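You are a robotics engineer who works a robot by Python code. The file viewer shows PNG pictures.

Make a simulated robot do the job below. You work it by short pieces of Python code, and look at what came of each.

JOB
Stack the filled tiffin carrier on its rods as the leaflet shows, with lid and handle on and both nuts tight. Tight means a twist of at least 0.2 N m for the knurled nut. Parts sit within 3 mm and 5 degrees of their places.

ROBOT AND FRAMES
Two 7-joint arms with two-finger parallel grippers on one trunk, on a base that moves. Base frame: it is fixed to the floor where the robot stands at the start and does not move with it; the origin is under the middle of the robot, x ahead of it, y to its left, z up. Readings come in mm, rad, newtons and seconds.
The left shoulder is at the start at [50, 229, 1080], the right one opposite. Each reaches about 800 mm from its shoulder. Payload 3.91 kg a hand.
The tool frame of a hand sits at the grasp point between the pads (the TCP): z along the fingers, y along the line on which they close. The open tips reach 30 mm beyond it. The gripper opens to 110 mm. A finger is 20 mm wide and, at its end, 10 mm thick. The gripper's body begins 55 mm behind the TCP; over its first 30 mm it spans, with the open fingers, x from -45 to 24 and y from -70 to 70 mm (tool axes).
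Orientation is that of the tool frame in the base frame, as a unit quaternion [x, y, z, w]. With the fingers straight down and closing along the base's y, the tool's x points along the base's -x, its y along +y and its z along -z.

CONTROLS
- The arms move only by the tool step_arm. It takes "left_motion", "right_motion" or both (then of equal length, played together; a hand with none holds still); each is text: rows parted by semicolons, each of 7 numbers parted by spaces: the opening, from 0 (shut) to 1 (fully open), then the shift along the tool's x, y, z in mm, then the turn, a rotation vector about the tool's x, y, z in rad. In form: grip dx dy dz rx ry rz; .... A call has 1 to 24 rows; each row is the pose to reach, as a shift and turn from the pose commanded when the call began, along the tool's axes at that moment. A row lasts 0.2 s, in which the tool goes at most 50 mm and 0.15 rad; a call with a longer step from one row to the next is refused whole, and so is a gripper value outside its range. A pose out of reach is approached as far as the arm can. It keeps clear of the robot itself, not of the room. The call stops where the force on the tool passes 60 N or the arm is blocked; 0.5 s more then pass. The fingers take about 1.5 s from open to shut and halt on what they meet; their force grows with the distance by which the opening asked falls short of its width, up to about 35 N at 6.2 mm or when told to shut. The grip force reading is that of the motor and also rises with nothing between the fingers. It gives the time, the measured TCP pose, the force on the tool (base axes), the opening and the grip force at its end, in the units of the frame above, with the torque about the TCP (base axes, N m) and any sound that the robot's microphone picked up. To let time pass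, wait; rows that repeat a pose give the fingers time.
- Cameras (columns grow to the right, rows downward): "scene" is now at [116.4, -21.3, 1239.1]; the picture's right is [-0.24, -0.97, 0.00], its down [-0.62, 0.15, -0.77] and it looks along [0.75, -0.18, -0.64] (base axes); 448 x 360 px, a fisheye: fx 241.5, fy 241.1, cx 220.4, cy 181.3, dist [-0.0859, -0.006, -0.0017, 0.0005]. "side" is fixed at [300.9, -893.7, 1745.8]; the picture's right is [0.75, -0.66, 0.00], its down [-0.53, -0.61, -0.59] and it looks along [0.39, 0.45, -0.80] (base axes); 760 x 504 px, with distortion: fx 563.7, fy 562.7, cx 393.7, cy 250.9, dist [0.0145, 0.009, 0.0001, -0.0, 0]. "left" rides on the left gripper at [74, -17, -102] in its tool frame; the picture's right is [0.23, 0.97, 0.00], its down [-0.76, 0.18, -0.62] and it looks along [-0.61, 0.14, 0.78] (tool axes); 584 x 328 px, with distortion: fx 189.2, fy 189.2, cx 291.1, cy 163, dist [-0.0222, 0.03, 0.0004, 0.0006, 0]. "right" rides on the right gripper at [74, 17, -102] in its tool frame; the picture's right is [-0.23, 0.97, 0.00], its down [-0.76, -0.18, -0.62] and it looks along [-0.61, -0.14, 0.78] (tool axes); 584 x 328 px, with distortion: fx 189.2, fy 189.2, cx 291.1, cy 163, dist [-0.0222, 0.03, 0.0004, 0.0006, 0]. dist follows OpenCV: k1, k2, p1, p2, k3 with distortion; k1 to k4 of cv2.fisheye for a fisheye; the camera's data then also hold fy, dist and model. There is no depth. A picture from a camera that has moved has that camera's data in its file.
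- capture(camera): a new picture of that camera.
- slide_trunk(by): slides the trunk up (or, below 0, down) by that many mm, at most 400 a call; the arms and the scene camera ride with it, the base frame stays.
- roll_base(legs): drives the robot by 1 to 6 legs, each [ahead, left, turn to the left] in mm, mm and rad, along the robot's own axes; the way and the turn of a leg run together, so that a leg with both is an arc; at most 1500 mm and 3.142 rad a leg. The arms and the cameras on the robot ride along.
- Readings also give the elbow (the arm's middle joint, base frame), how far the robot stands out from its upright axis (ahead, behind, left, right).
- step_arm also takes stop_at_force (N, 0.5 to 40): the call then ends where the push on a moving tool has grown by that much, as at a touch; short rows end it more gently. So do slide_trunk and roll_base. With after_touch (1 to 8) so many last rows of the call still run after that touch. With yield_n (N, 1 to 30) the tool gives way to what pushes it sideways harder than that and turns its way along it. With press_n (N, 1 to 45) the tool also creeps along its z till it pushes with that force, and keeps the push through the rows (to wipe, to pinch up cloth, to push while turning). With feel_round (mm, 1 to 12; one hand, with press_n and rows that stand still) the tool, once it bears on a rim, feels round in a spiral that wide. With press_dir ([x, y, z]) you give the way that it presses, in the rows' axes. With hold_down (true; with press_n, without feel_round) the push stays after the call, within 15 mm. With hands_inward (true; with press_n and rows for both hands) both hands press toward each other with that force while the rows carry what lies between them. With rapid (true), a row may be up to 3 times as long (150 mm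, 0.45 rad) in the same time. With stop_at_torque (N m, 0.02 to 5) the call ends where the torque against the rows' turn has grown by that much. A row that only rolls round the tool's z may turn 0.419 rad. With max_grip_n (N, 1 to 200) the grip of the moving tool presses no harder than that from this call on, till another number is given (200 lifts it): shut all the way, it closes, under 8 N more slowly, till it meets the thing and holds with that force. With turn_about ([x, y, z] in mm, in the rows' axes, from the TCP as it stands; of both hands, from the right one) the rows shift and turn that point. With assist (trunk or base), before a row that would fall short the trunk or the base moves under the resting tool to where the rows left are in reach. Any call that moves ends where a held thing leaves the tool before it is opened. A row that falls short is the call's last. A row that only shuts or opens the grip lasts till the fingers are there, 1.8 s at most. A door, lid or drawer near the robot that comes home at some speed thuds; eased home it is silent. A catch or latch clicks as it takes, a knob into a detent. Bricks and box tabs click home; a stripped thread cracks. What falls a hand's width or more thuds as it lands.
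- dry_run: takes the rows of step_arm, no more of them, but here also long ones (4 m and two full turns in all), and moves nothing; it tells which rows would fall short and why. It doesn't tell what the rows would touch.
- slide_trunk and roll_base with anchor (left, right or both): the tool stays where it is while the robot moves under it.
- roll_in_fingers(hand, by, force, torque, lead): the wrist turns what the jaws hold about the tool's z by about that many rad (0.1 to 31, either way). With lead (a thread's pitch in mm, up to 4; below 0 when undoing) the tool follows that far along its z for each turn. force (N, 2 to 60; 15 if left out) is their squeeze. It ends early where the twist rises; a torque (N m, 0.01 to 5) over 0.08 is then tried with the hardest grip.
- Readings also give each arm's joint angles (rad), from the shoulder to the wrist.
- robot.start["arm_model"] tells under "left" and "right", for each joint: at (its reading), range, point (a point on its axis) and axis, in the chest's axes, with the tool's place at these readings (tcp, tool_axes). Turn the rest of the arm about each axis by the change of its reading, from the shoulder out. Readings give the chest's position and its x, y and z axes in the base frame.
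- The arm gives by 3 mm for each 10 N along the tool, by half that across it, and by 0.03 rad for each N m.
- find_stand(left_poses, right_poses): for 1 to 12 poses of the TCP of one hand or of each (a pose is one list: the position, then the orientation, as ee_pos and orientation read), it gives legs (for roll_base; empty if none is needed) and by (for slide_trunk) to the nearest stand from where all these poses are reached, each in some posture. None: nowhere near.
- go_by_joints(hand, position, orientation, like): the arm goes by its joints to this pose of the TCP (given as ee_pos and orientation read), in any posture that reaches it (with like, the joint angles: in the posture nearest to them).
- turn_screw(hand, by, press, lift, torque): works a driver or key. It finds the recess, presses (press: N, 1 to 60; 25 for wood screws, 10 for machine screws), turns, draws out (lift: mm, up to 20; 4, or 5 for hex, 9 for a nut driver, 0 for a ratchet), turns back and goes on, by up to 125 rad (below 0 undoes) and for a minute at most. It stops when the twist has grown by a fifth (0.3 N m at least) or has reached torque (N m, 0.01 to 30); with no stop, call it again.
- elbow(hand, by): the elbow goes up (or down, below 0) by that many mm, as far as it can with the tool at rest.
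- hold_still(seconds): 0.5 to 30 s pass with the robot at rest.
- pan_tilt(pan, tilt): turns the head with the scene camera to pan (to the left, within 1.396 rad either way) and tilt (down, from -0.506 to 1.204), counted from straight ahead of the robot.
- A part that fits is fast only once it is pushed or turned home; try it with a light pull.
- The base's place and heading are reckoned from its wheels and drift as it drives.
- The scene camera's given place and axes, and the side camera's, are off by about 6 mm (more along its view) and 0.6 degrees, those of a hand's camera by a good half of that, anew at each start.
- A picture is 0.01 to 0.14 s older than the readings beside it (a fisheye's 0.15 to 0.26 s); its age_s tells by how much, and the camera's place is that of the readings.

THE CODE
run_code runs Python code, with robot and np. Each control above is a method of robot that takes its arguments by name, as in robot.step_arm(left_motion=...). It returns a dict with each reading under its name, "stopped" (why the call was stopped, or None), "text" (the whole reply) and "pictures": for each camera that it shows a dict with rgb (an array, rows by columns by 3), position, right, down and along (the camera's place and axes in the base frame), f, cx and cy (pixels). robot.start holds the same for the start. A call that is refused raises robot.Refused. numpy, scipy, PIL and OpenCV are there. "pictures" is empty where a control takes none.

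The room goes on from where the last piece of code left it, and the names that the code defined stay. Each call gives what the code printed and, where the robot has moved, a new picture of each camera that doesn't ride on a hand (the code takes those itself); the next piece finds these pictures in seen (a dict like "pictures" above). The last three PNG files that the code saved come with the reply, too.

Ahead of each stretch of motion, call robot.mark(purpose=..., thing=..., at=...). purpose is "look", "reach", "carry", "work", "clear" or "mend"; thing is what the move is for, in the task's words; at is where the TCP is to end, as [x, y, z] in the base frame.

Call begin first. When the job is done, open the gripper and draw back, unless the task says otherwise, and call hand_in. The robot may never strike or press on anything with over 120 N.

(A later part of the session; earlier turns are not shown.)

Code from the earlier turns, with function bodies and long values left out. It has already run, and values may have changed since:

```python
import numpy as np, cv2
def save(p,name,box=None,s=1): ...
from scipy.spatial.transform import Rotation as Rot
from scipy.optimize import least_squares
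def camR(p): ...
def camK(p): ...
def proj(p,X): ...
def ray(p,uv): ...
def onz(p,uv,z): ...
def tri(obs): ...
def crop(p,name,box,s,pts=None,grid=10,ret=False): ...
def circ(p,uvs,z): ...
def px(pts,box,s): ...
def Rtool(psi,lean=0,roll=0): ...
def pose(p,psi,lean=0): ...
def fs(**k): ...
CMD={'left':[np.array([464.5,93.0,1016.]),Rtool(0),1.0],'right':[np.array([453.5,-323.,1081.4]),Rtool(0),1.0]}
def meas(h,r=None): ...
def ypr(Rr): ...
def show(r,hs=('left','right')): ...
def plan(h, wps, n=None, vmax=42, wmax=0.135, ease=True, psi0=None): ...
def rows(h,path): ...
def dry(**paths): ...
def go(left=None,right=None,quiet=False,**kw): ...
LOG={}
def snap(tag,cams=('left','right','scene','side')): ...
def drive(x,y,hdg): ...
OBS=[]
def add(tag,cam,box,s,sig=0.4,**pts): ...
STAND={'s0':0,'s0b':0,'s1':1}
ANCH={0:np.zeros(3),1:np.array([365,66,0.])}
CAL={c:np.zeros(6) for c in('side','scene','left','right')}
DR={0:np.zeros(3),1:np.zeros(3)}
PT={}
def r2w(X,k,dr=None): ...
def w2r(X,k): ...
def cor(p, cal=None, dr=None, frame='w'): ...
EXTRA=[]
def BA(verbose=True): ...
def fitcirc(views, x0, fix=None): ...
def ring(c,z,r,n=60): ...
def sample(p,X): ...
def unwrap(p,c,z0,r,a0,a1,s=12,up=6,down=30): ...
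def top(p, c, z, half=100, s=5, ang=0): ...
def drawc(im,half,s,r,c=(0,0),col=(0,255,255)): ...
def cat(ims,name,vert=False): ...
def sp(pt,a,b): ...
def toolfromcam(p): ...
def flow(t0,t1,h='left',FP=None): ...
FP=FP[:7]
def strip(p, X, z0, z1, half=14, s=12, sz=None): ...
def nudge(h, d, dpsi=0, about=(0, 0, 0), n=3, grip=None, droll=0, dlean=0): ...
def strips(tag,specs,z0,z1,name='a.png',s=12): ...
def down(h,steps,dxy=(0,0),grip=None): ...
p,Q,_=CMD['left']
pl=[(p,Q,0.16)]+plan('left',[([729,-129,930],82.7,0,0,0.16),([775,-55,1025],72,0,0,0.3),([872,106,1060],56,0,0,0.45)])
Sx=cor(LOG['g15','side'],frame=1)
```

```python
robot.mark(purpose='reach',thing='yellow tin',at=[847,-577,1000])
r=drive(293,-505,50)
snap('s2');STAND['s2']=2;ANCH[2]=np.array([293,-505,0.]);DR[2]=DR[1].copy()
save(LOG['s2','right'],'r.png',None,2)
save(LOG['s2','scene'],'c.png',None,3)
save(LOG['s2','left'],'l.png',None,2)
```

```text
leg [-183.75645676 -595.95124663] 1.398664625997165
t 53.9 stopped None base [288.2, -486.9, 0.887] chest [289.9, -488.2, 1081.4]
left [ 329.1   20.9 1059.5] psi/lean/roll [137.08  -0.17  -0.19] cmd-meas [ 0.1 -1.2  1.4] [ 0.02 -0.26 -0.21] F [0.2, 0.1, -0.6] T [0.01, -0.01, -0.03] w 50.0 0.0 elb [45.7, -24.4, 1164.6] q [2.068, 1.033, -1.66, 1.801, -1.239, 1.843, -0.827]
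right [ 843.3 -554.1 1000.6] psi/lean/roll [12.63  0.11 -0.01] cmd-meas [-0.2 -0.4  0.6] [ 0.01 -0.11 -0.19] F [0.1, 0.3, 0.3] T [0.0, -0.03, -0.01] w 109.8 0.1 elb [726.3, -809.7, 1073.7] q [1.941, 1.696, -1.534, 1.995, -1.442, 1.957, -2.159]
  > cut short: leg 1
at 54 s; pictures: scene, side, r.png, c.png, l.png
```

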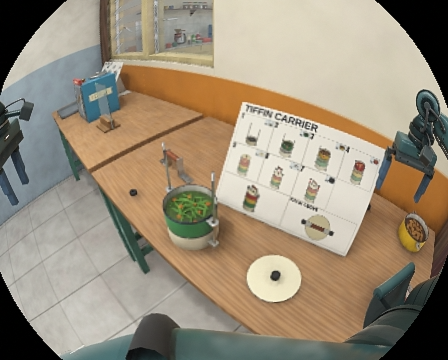

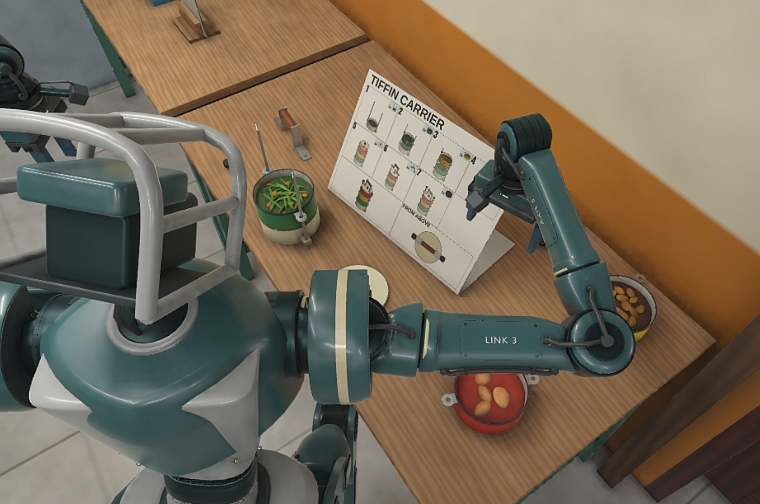

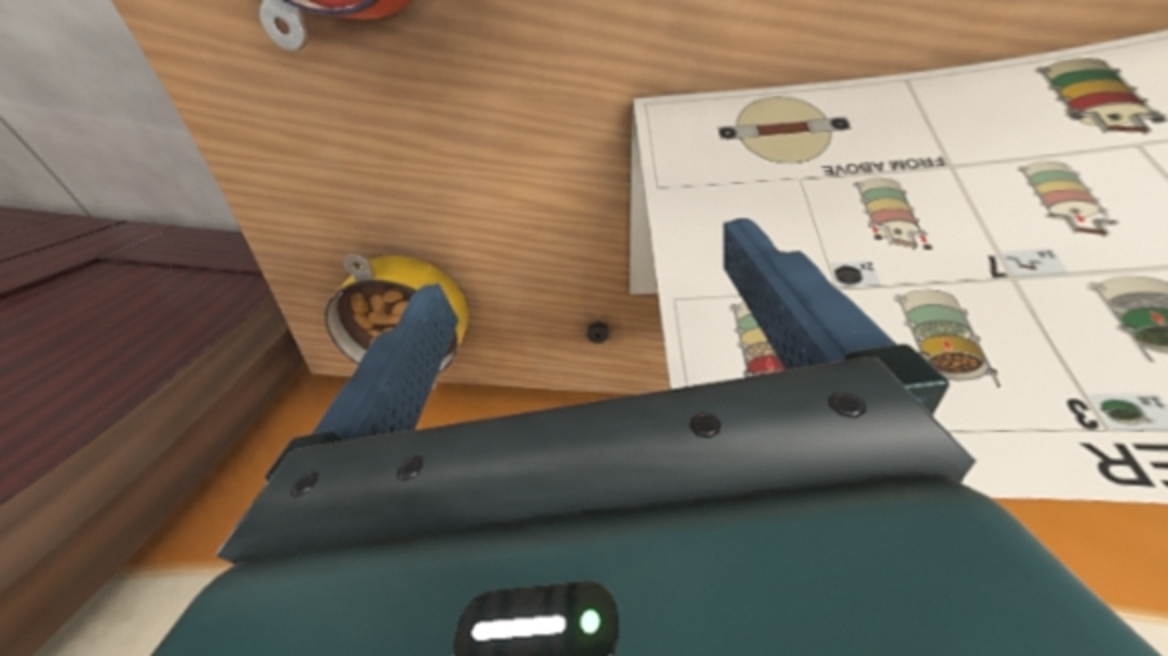

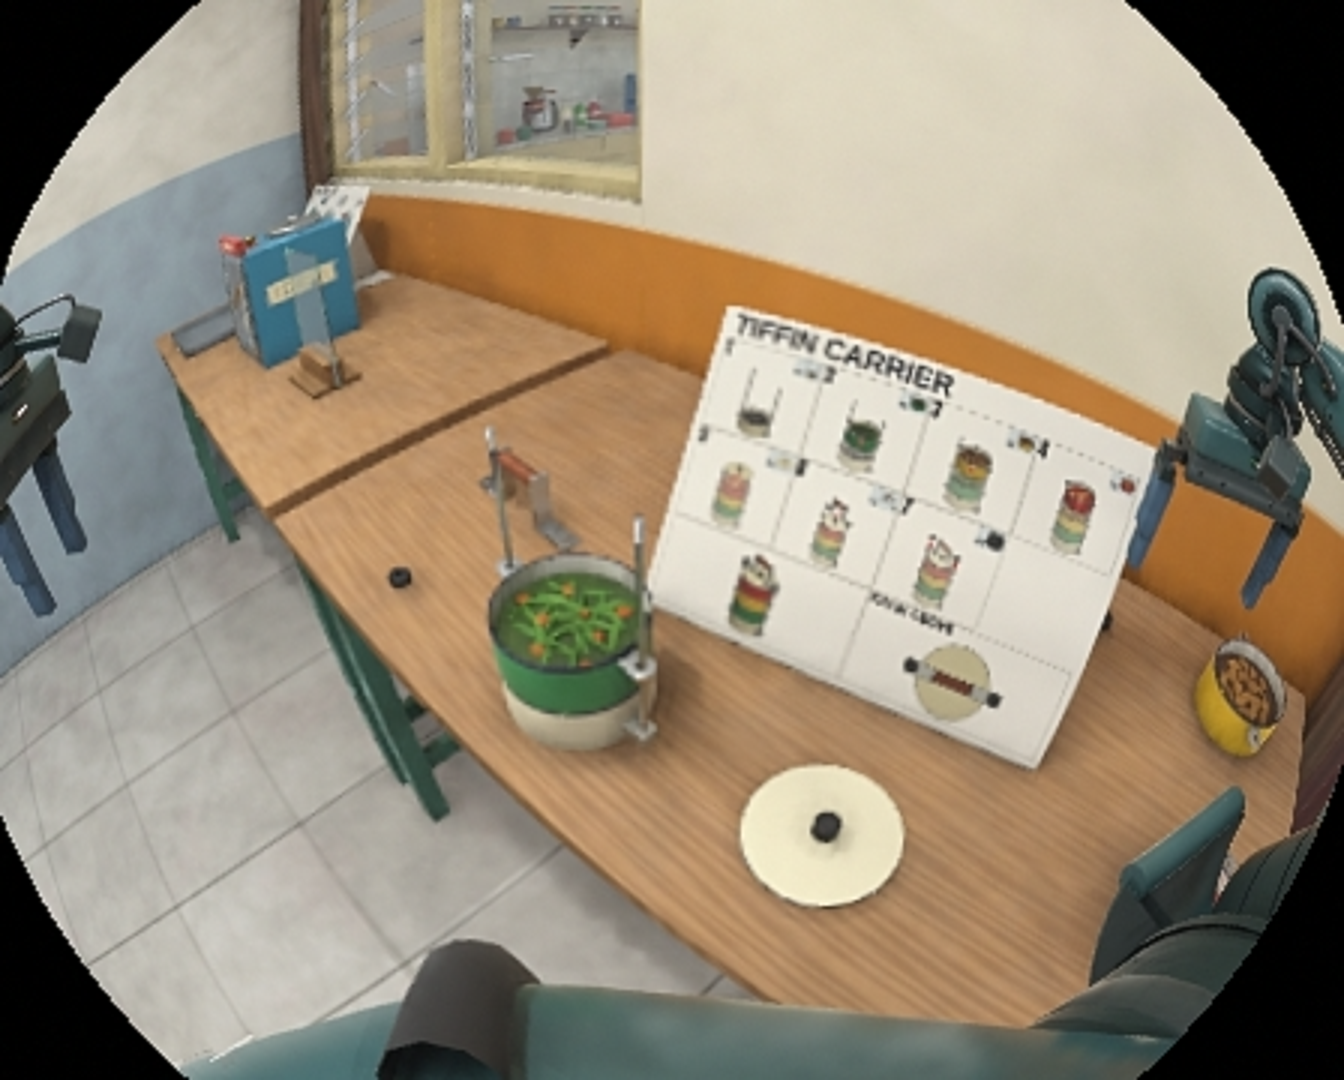

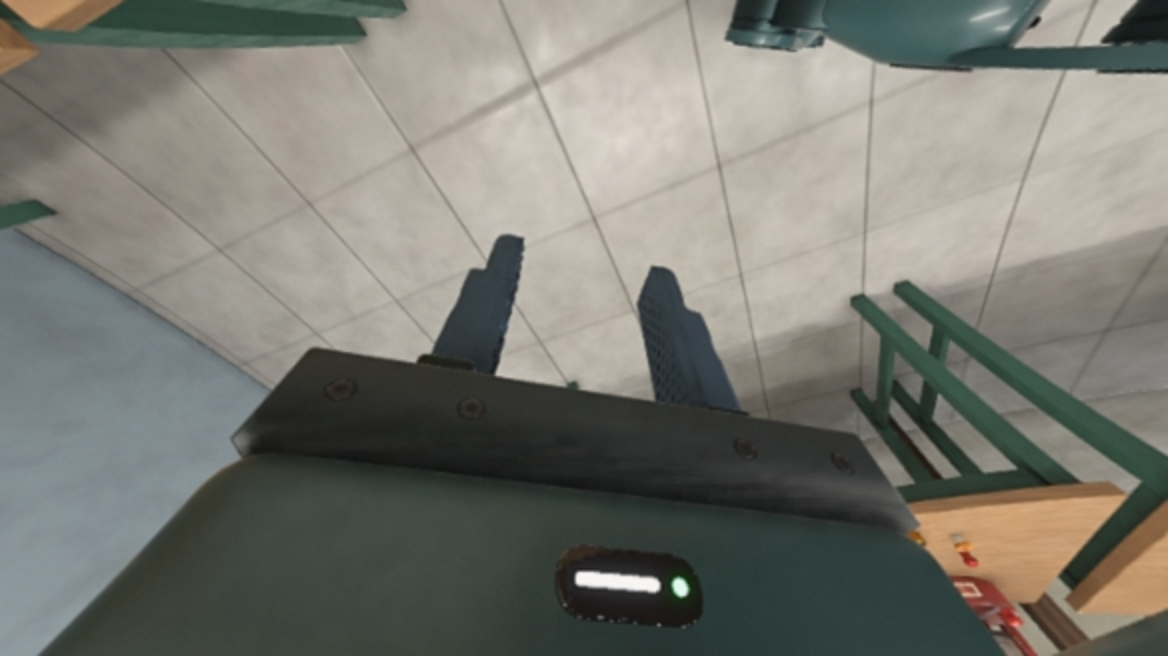

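```python
print(r['text'][-420:])
crop(LOG['s2','right'],'a.png',(120,0,350,200),6)
crop(LOG['s2','scene'],'b.png',(120,130,260,260),9)
crop(LOG['s2','scene'],'c.png',(230,190,448,310),7)
```

```text
right_joint angles: [1.941, 1.696, -1.534, 1.995, -1.442, 1.957, -2.159]
right_elbow: [726.3, -809.7, 1073.7]
trunk travel left (down, up): [-301.0, 202.0]
robot x, y, heading: [288.2, -486.9, 0.887]
stands out: [476.0, 295.0, 549.0, 594.0]
chest position: [289.9, -488.2, 1081.4]
chest axes: [[0.6362, 0.7715, 0.0001], [-0.7715, 0.6362, -0.0002], [-0.0002, 0.0001, 1.0]]
head pan, tilt: [-0.241, 0.696]
cut short: leg 1
at 54 s; pictures: a.png, b.png, c.png
```

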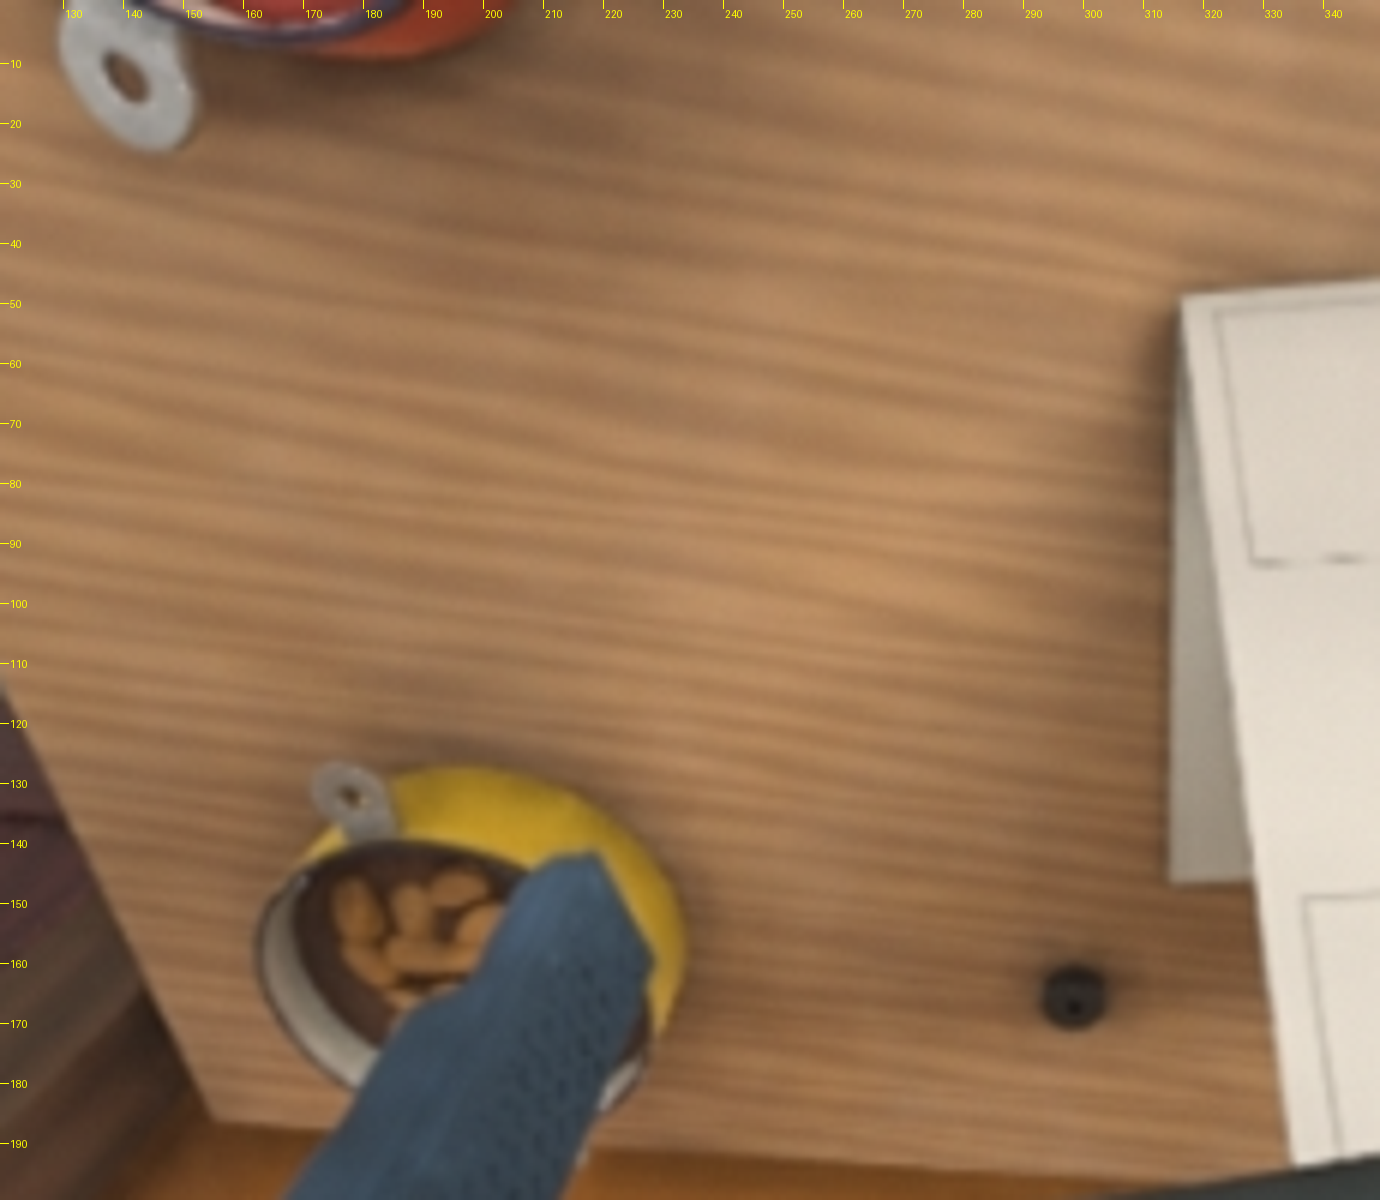

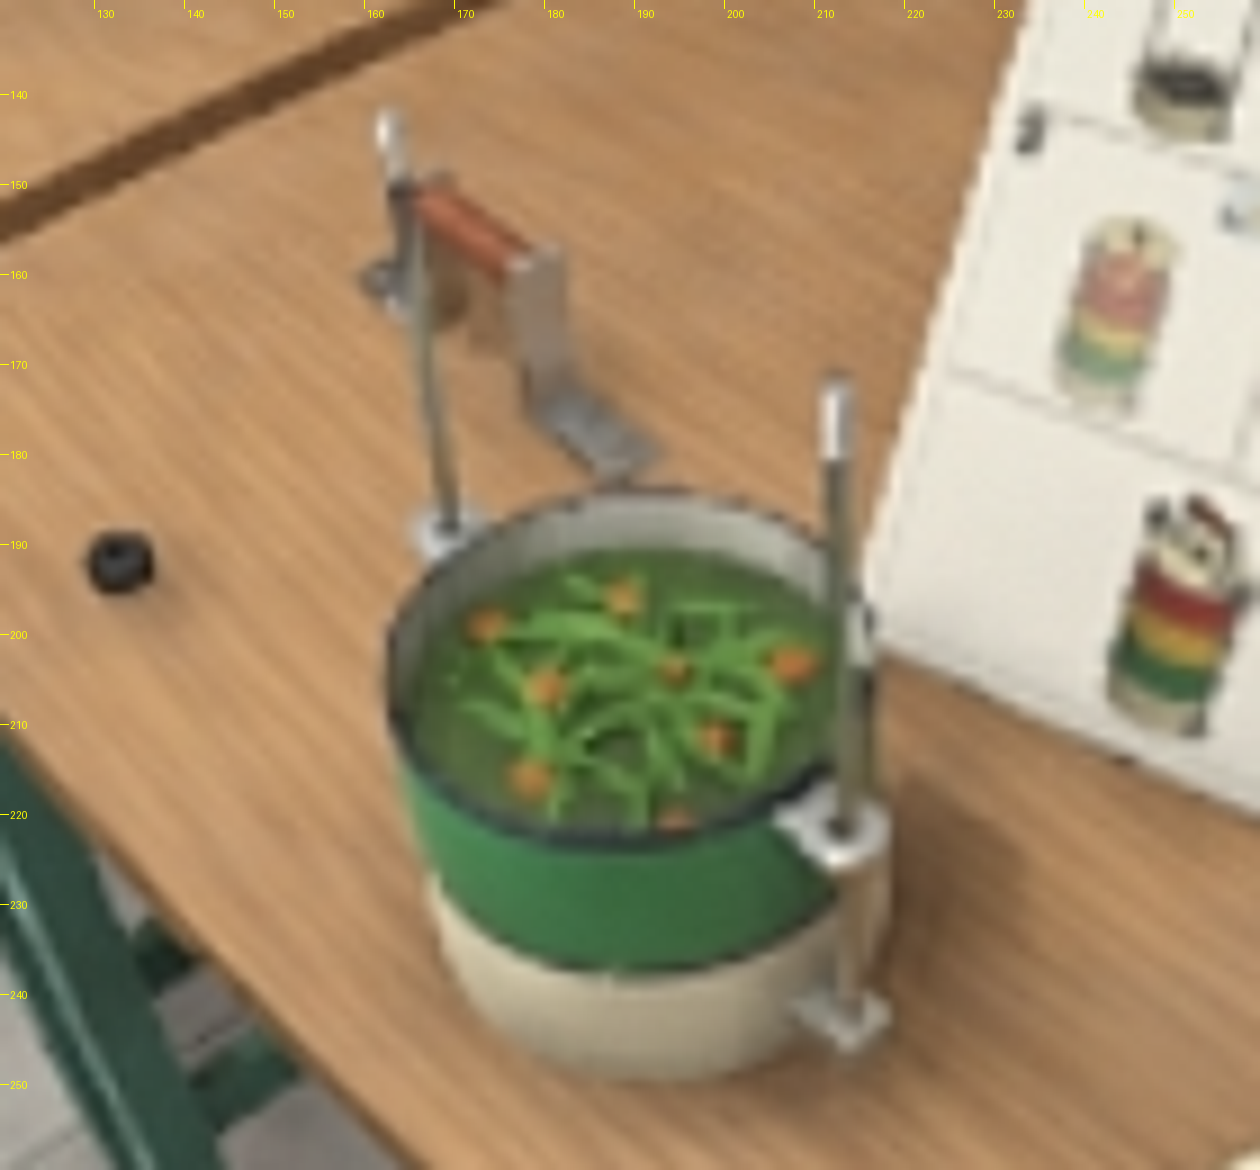

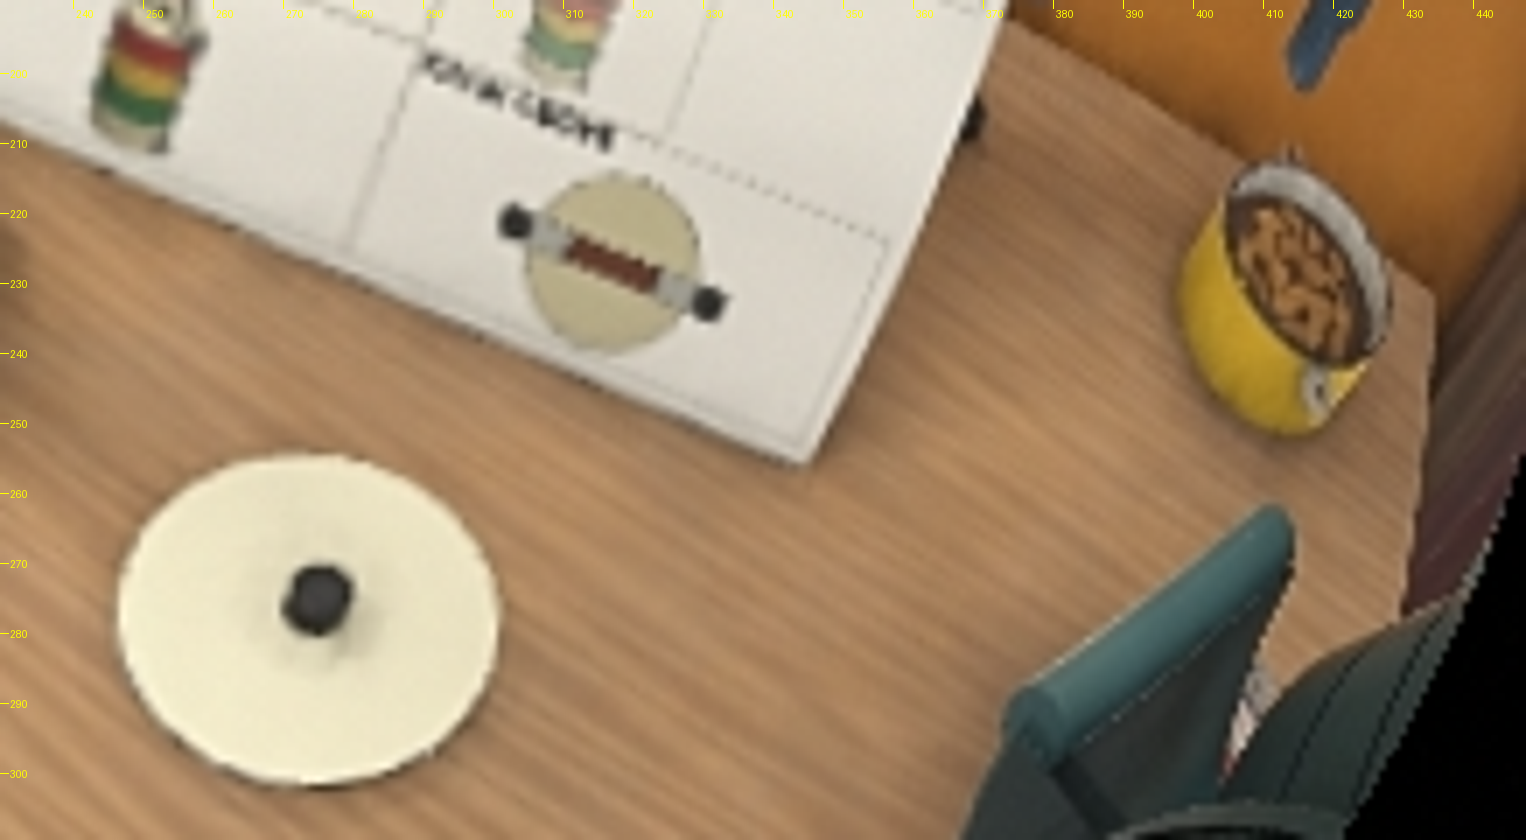

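```python
PN={}
_cor0=cor
def cor(p,cal=None,dr=None,frame='w',pn=None):
    pn=PN.get((p['tag'],p['cam'])) if pn is None else pn
    if pn is not None:
        p=dict(p);p['position']=np.array(p['position'])+pn[:3];Rn=Rot.from_rotvec(pn[3:]);p['right'],p['down'],p['along']=Rn.apply(camR(p))
    return _cor0(p,cal,dr,frame)
def BA(verbose=True):
    from collections import defaultdict
    by=defaultdict(list)
    for o in OBS: by[o[2]].append(o)
    names=[k for k in by if len(by[k])>=2 or k in PT]
    for k in names:
        if k not in PT: PT[k]=tri([(cor(LOG[o[0],o[1]]),o[3:5]) for o in by[k]])[0]
    pics=defaultdict(list)
    for o in OBS:
        if o[2] in names: pics[o[0],o[1]].append(o)
    cams=list(CAL);st=[k for k in DR if k!=0];pk=[k for k in pics if k[1]!='side']
    x0=np.r_[np.concatenate([CAL[c] for c in cams]),np.concatenate([DR[k] for k in st]),np.concatenate([PN.get(k,np.zeros(6)) for k in pk]),np.concatenate([PT[k] for k in names])]
    def un(x):
        cal={c:x[6*i:6*i+6] for i,c in enumerate(cams)};o=24
        dr={k:x[o+3*i:o+3*i+3] for i,k in enumerate(st)};dr[0]=np.zeros(3);o+=3*len(st)
        pn={k:x[o+6*i:o+6*i+6] for i,k in enumerate(pk)};o+=6*len(pk)
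        return cal,dr,pn,{k:x[o+3*i:o+3*i+3] for i,k in enumerate(names)}
    cache={}
    def res(x,lab=False):
        cal,dr,pn,pt=un(x);out=[];L=[]
        for key,os in pics.items():
            X=np.array([pt[o[2]] for o in os]);z6=pn.get(key,np.zeros(6))
            hk=np.r_[cal[key[1]],dr[STAND[key[0]]],z6,X.ravel()].tobytes()
            e=cache.get((key,hk))
            if e is None:
                q=cor(LOG[key],cal[key[1]],dr[STAND[key[0]]],pn=z6)
                e=cache[key,hk]=proj(q,X)-np.array([o[3:5] for o in os])
            out.append((e/np.array([o[5] for o in os])[:,None]).ravel())
            if lab: L+=[(o[:3],ee.round(1)) for o,ee in zip(os,e)]
        if lab: return L
        for c in cams:
            sg=np.array([4,4,6,.007,.007,.007]) if c in('side','scene') else np.array([2.2,2.2,3.3,.004,.004,.004])
            out.append(cal[c]/sg)
        for k in st: out.append(dr[k]/np.array([20,20,.03]))
        for k in pk: out.append(pn[k]/np.array([.8,.8,.8,.001,.001,.001]))
        for k in names: out.append((pt[k]-PT[k])/300)
        for f in EXTRA: out.append(np.atleast_1d(f(pt,cal)))
        return np.concatenate(out)
    s=least_squares(res,x0,loss='soft_l1',f_scale=2,x_scale='jac',max_nfev=15)
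    cal,dr,pn,pt=un(s.x);CAL.update(cal);DR.update(dr);PT.update(pt);PN.update(pn)
    if verbose:
        for c in cams: print(c,CAL[c][:3].round(1),np.degrees(CAL[c][3:]).round(2))
        for k in st: print('drift',k,DR[k][:2].round(1),np.degrees(DR[k][2]).round(2))
        print('cost',s.cost,len(s.fun)-len(s.x)-3*len(names))
        print([(a,b.tolist()) for a,b in res(s.x,True) if np.abs(b).max()>0.9])
    return s
add('s2','right',(120,0),6,0.3,redF=(126,77),yN=(350,796),nut2=(1074,1005))
add('s2','right',(120,0),6,0.7,leafBR=(1182,297),leafBack2=(1171,884))
add('s0','side',(430,220),5,0.6,leafBack2=(427,122))
add('s2','scene',(120,130),9,0.3,rodLtop=(387,110),rodRtop=(837,378),nut1=(119,551),rodRbot=(852,1015))
add('s2','scene',(230,190),7,0.4,knob=(321,592),yN=(1318,392),leafBR=(806,463))
add('s2','scene',(0,0),3,0.6,leafTL=(727,306))
s=BA()
for k in['rodLtop','rodRtop','yN','yF','redN','redF','knob','nut2','leafTR','leafBR','leafBack2']: print(k,w2r(PT[k],2).round(1))
def tinpose(a,b,k):
    a,b=w2r(PT[a],k),w2r(PT[b],k);return (a+b)/2,np.degrees(np.arctan2(*(a-b)[1::-1]))
print(tinpose('yF','yN',2),tinpose('redF','redN',2),tinpose('rodLtop','rodRtop',2))
```

```text
side [ 0.3  0.2 -1.9] [-0.27  0.05 -0.1 ]
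scene [ 1.1  5.4 -3.1] [ 0.69  0.35 -0.19]
left [-0.1  0.3 -2.7] [ 0.22 -0.01 -0.07]
right [ 1.6 -2.  -2. ] [0.3  0.34 0.1 ]
drift 1 [-4.4 -3.1] 0.46
drift 2 [ 0.9 -0.9] -0.27
cost 33.63432826182493 136
[(('g0', 'left', 'leafBL'), [-0.3, 1.1])]
rodLtop [669.  -40.5 976.2]
rodRtop [ 648.1 -199.   976.1]
yN [ 935.2 -763.8  789. ]
yF [1093.6 -742.2  789. ]
redN [ 621.  -673.   788.9]
redF [ 764.3 -743.8  788.9]
knob [ 655.1 -367.6  763.3]
nut2 [1050.4 -536.1  753.8]
leafTR [ 959.5 -502.7 1004.5]
leafBR [ 809.  -511.4  744.8]
leafBack2 [1002.4 -499.5  739.2]
(array([1014.41666597, -752.97357624,  788.99501267]), np.float64(7.754142244936964)) (array([ 692.637252  , -708.38900937,  788.9205095 ]), np.float64(-26.316830574908003)) (array([ 658.54763214, -119.72520239,  976.18805714]), np.float64(82.47810075203479))
at 54 s; pictures: none, as the robot has not moved
```

```python
def W(lst): return [(np.array(w[0],float),Rtool(w[1]),w[2] if len(w)>2 else 0.2) for w in lst]
dry(right=W([([930,-660,960],10),([1006,-690,885],7.7),([1006,-690,808],7.7),([990,-685,870],3),([860,-640,940],-30),([760,-480,1010],-70),([730,-260,1072],-92),([722,-128,1068],-97.5),([722,-128,1005],-97.5),([722,-128,910],-97.5)]))
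dry(right=W([([930,-660,960],10),([1040,-600,900],-10),([1050,-536,850],-20),([1050,-536,768],-20)]))
```

```text
every row is in reach
every row is in reach
at 54 s; pictures: scene, side
```

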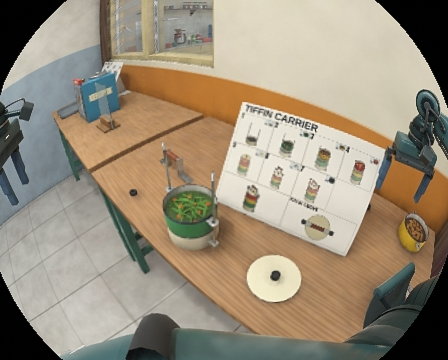

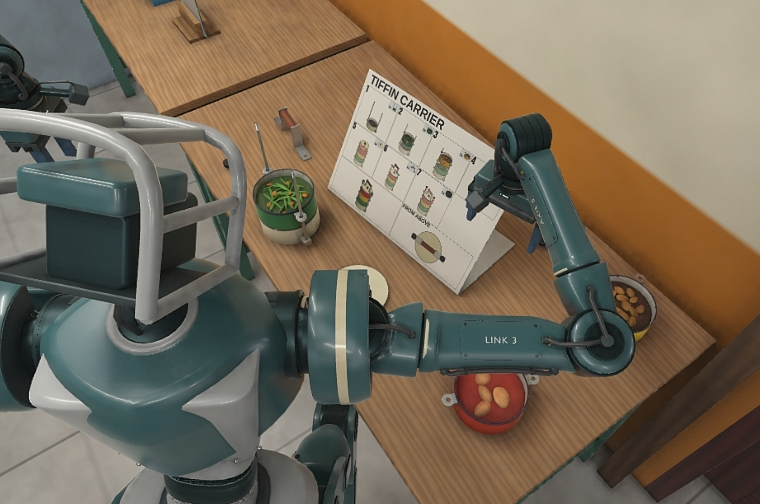

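```python
tgt=[1005.8,-689.6,885]
robot.mark(purpose='reach',thing='yellow tin',at=tgt)
pl=plan('right',[([915,-650,970],9,0,0,0.5),(tgt,7.7,0,0,0.2)],vmax=36)
r=go(right=pl)
snap('y0');STAND['y0']=2
crop(LOG['y0','right'],'r.png',(100,0,390,220),5)
```

```text
t 56.6 stopped None base [288.2, -487.0, 0.887] chest [290.1, -488.4, 1081.4]
right [1007.7 -691.   885.1] psi/lean/roll [7.8  0.01 0.11] cmd-meas [-1.9  1.4 -0.1] [ 0.11  0.01 -0.1 ] F [-0.6, 0.5, 0.7] T [0.03, -0.02, -0.01] w 22.0 0.0 elb [726.0, -803.7, 1078.1] q [1.696, 1.681, -1.698, 1.251, -1.583, 1.564, -2.826]
  > right joints allow a turn about the tool's z of: [5.76, -0.175]
at 57 s; pictures: scene, side, r.png
```

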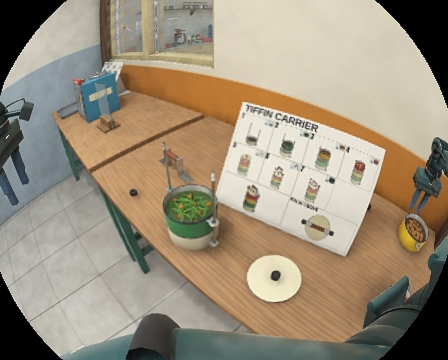

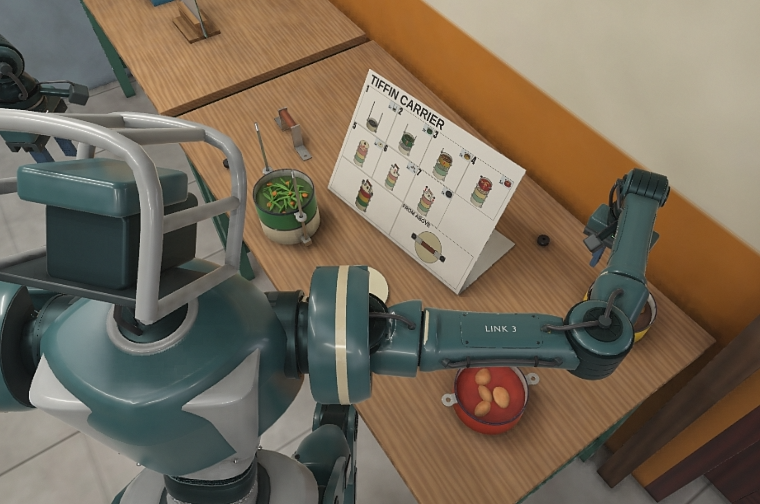

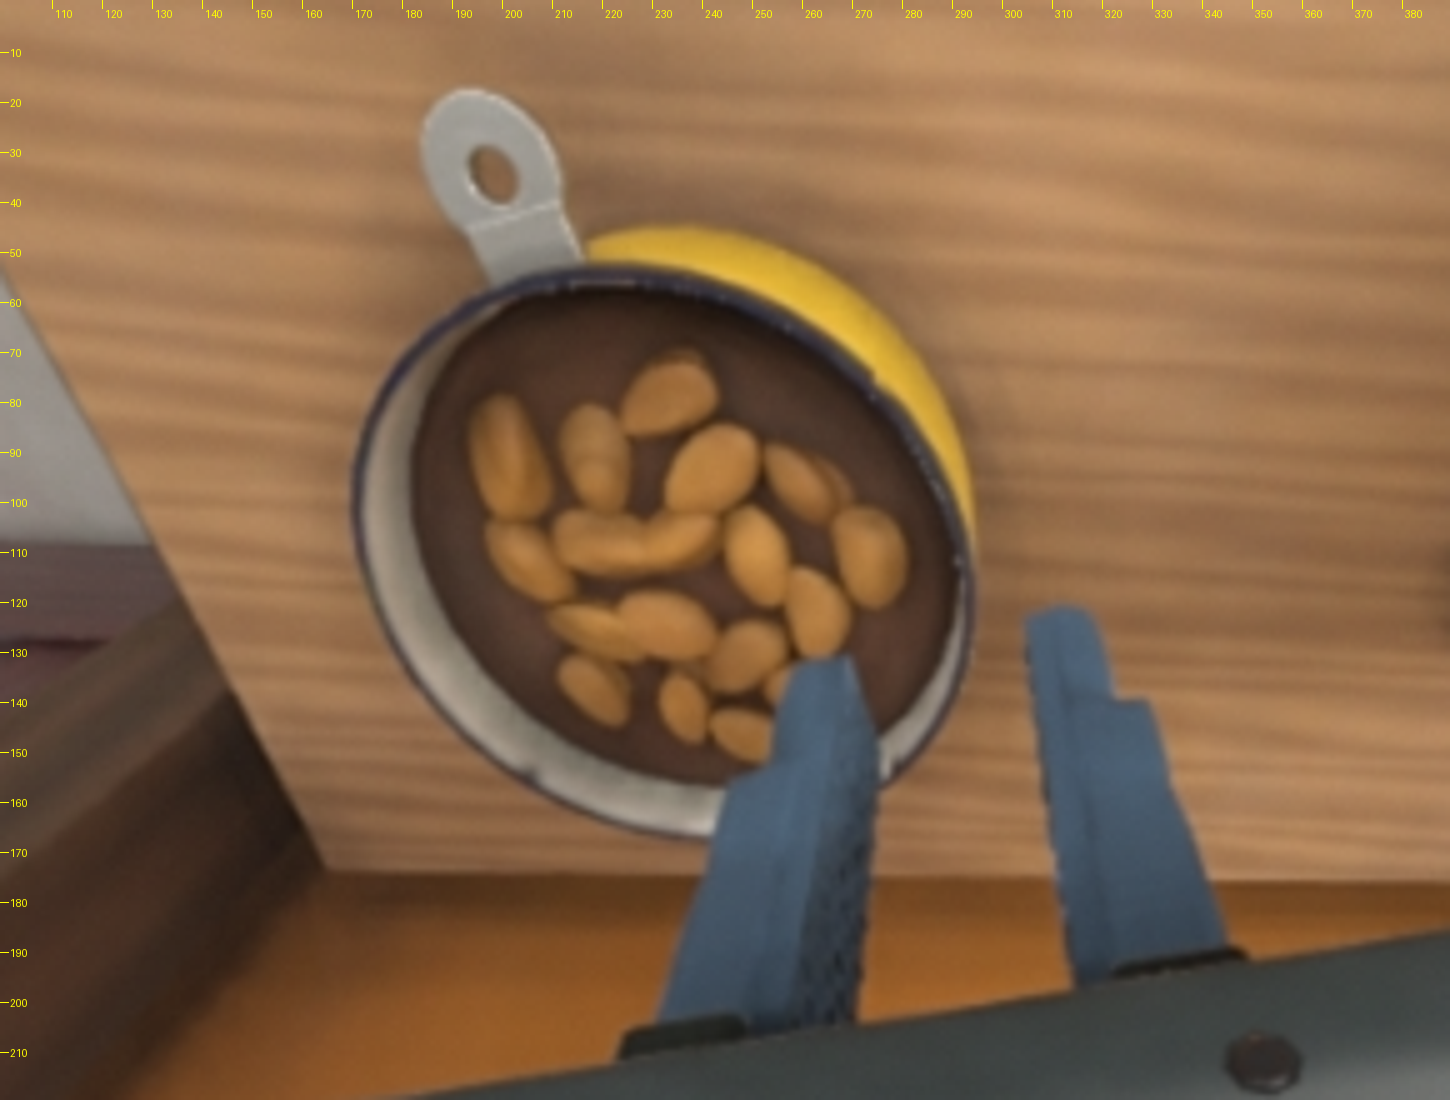

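```python
add('y0','right',(100,0),5,0.3,yN=(493,176))
s=BA(False)
c,an=tinpose('yF','yN',2);print(c,an,CAL['right'])
Y=cor(LOG['y0','right'],frame=2)
im=top(Y,c,796,95,5,an+180);drawc(im,95,5,65.5);drawc(im,95,5,62.5)
im2=top(Y,c,c[2],95,5,an+180);drawc(im2,95,5,4,(0,-80.2))
cat([im,im2],'a.png')
print(toolfromcam(LOG['y0','right'])[0],PN['y0','right'])
unwrap(Y,c,796,62.5,-120,0).save('b.png')
```

```text
[1014.58316798 -752.43366488  789.04780352] 7.754355126401061 [ 1.46301282 -1.85416794 -1.88889718  0.00531504  0.00659835  0.00148452]
[1006.90422056 -691.28663736  883.85802482] [-0.04806798 -0.23959466  0.09520165 -0.00008474  0.00001421 -0.00000738]
at 57 s; pictures: a.png, b.png
```

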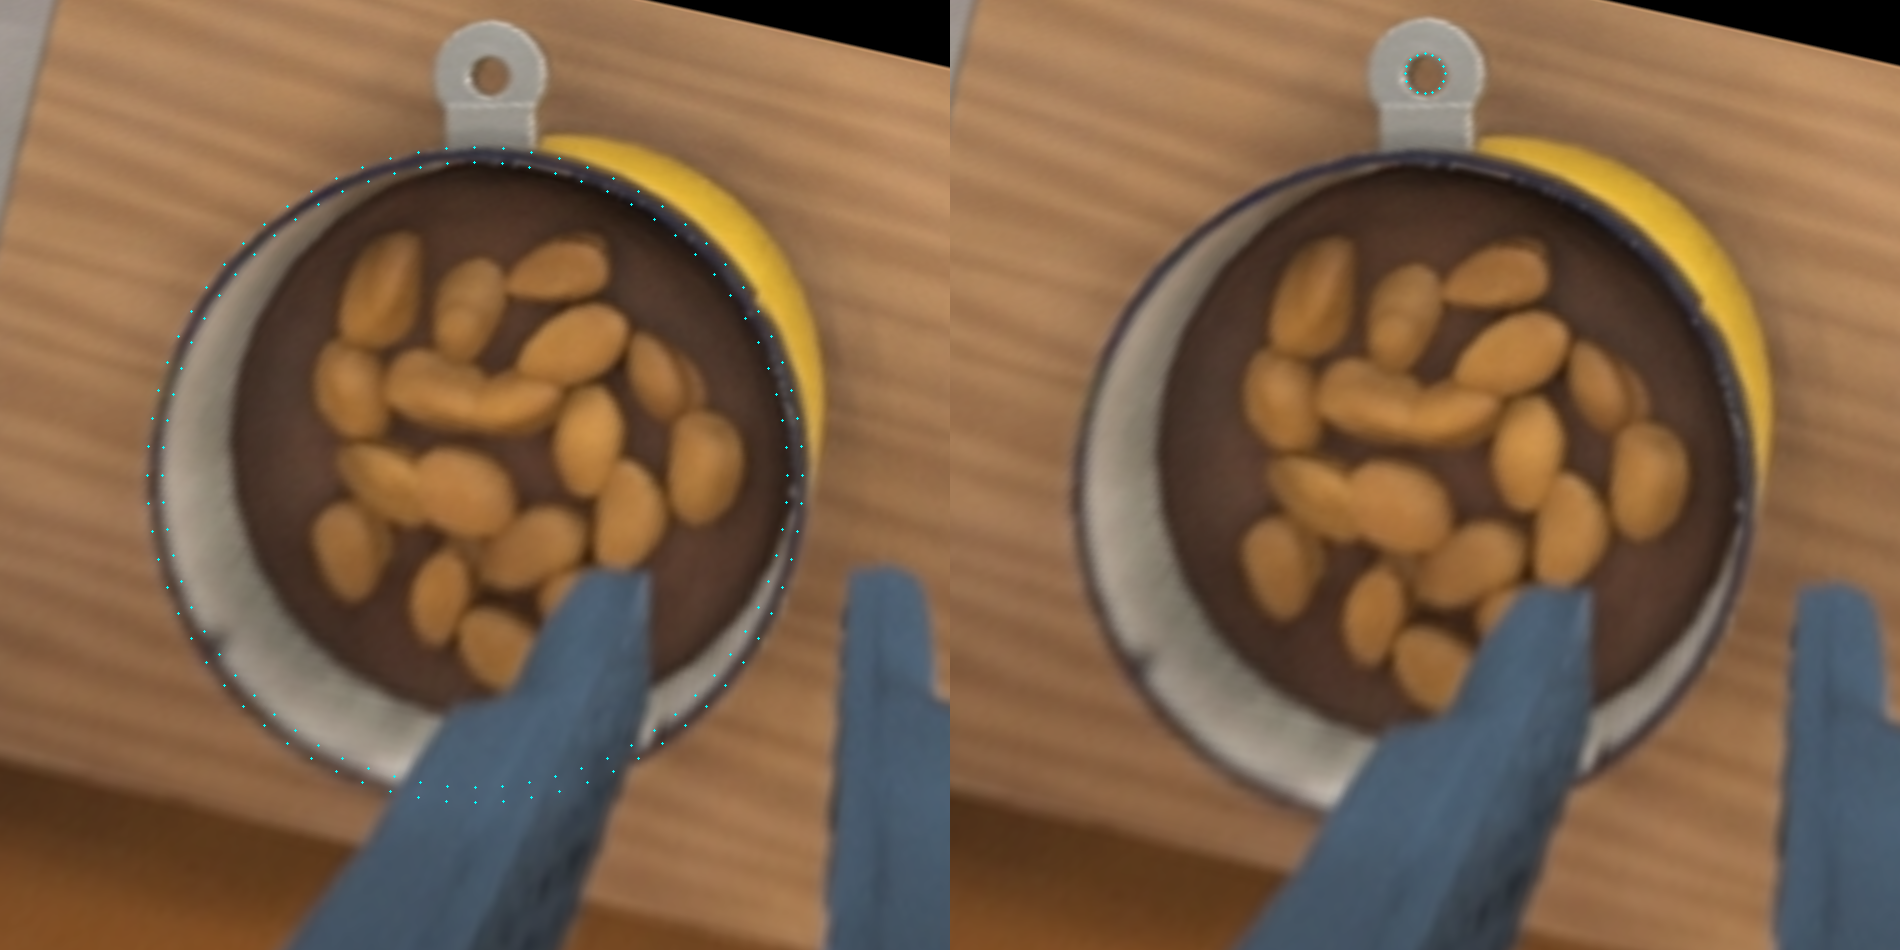

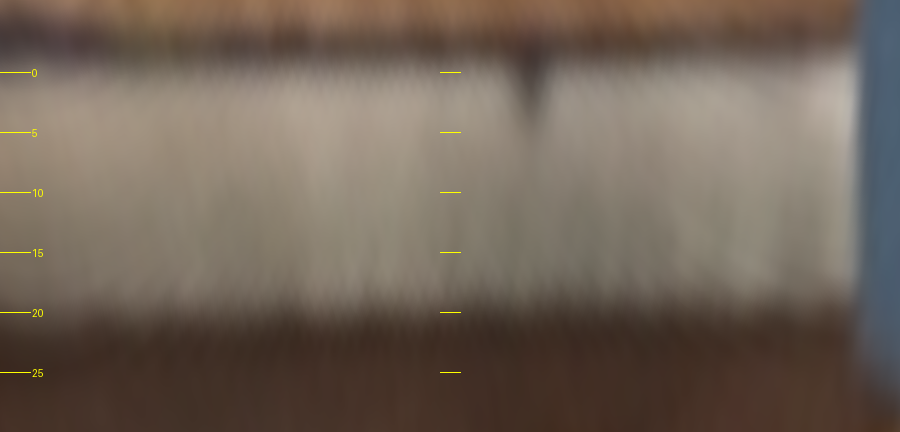

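```python
tgt=[1004.7,-687.5,809.8]
robot.mark(purpose='reach',thing='yellow tin',at=tgt)
pl=plan('right',[([1004.7,-687.5,845],7.7,0,0,0.14),(tgt,7.7,0,0,0.14)],n=7)
r=go(right=pl)
snap('y1',('right',));STAND['y1']=2
if abs(r['right_contact_force'][2])<5:
    p,Q,_=CMD['right'];r=go(right=[(p,Q,0.0)]*2)
    snap('y2',('right',));STAND['y2']=2
    crop(LOG['y2','right'],'r.png',(100,0,390,220),5)
else: crop(LOG['y1','right'],'r.png',(100,0,390,220),5)
```

```text
t 58.3 stopped None base [288.2, -487.0, 0.887] chest [289.8, -488.3, 1081.5]
right [1006.  -688.7  810.4] psi/lean/roll [7.8  0.02 0.23] cmd-meas [-1.3  1.2 -0.6] [ 0.23  0.02 -0.1 ] F [0.0, -0.6, 4.2] T [-0.02, -0.01, -0.03] w 15.9 0.1 elb [734.4, -797.6, 1074.2] q [1.559, 1.642, -1.84, 1.222, -1.475, 1.309, -2.831]
  > right joints allow a turn about the tool's z of: [5.76, -0.175]
t 59.1 stopped None base [288.2, -487.0, 0.887] chest [289.8, -488.3, 1081.4]
right [1006.  -688.7  810.6] psi/lean/roll [7.8  0.01 0.11] cmd-meas [-1.3  1.2 -0.8] [ 0.11  0.01 -0.1 ] F [-0.2, 0.3, 2.9] T [0.06, 0.02, 0.03] w 3.2 34.7 elb [734.9, -795.8, 1076.3] q [1.559, 1.642, -1.838, 1.223, -1.473, 1.309, -2.831]
  > right joints allow a turn about the tool's z of: [5.76, -0.175]
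at 59 s; pictures: scene, side, r.png
```

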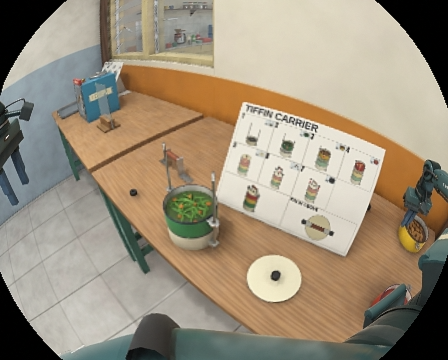

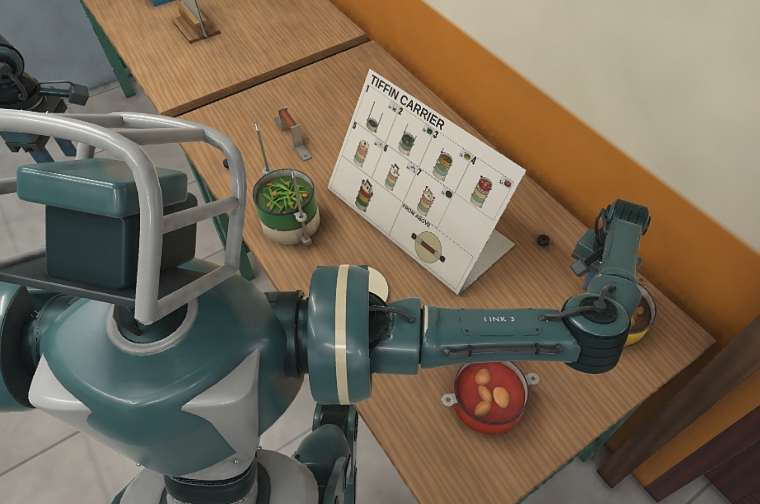

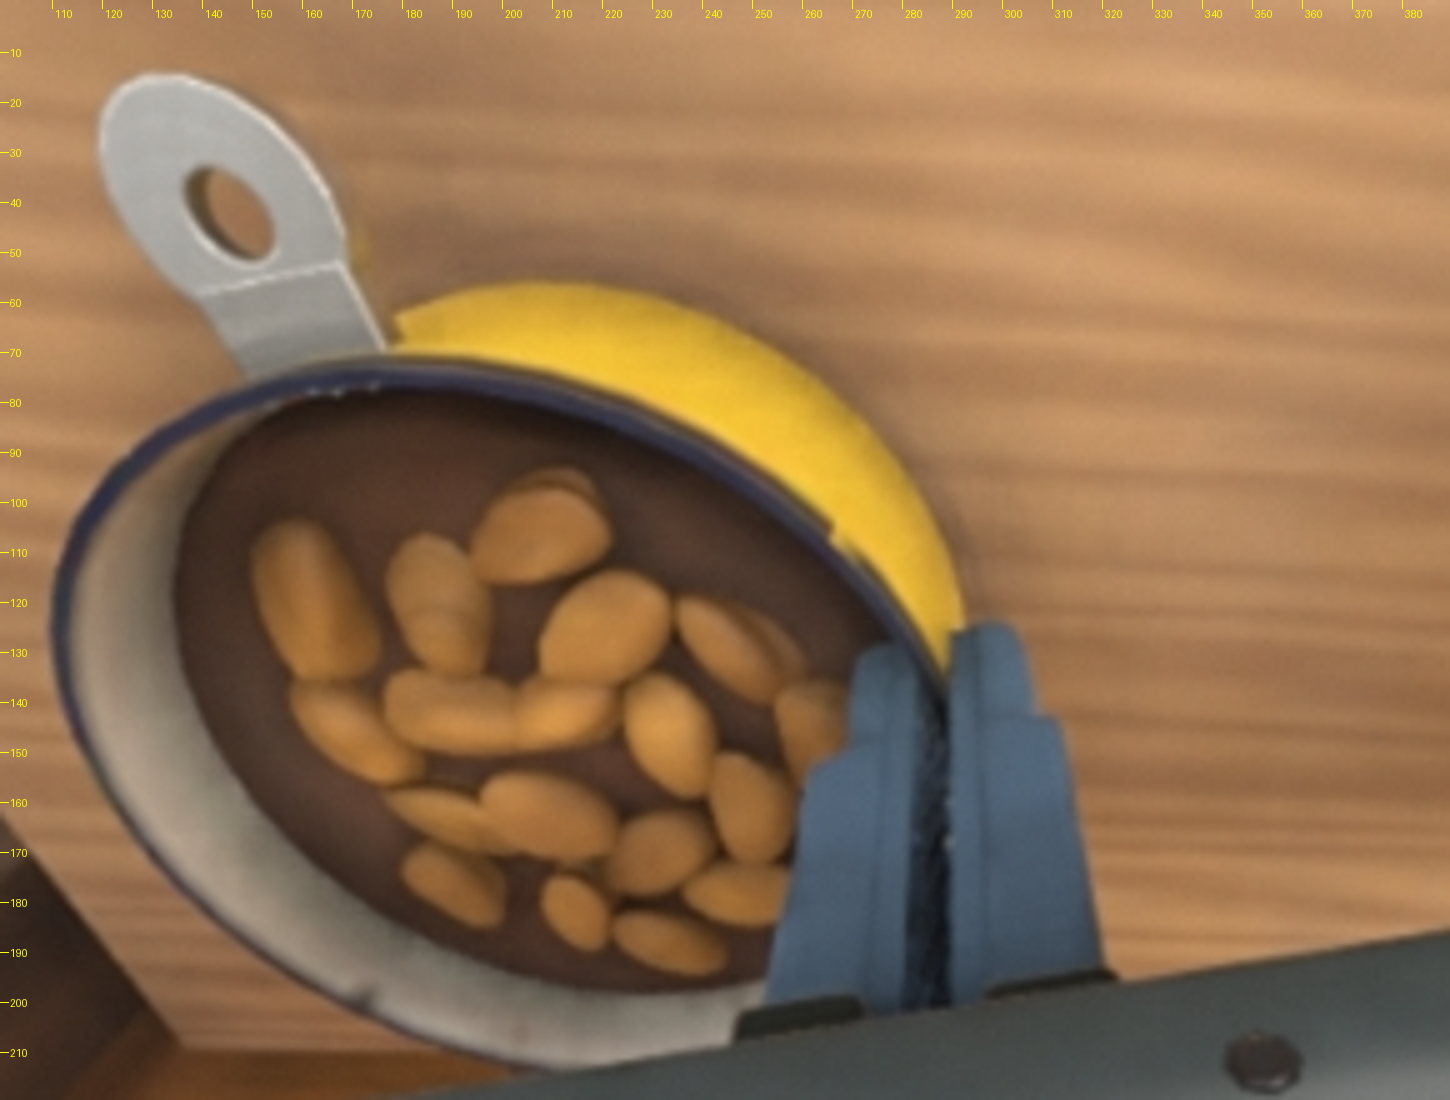

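```python
tgt=[975,-682,870]
robot.mark(purpose='carry',thing='yellow tin',at=tgt)
pl=plan('right',[([1002,-687,832],7,0,0,0),(tgt,1,0,0,0)],vmax=10,wmax=0.04);print(len(pl))
r=go(right=pl)
snap('y3');STAND['y3']=2
FY=px([(540,530),(610,630),(320,610),(440,600),(550,815),(670,735),(450,885),(230,215)],(100,0),5).astype(np.float32)
flow('y2','y3','right',FY);
```

```text
10
t 61.4 stopped None base [288.2, -487.0, 0.887] chest [288.1, -489.8, 1079.2]
right [ 976.6 -682.2  867.9] psi/lean/roll [ 1.38 -0.   -0.34] cmd-meas [-1.6  0.2  2.1] [-0.34 -0.   -0.38] F [-0.3, -0.6, -2.9] T [0.24, 0.0, 0.01] w 3.2 35.1 elb [710.1, -823.8, 1071.2] q [1.634, 1.766, -1.677, 1.433, -1.573, 1.522, -2.616]
  > right joints allow a turn about the tool's z of: [5.585, -0.349]
y2 y3 [[-0.47, -0.1], [-1.84, 0.89], [1.48, 2.87], [0.45, -0.45], [0.48, -0.35], [0.33, 0.31], [0.35, -0.68], [0.37, -0.05]]
at 61 s; pictures: scene, side
```

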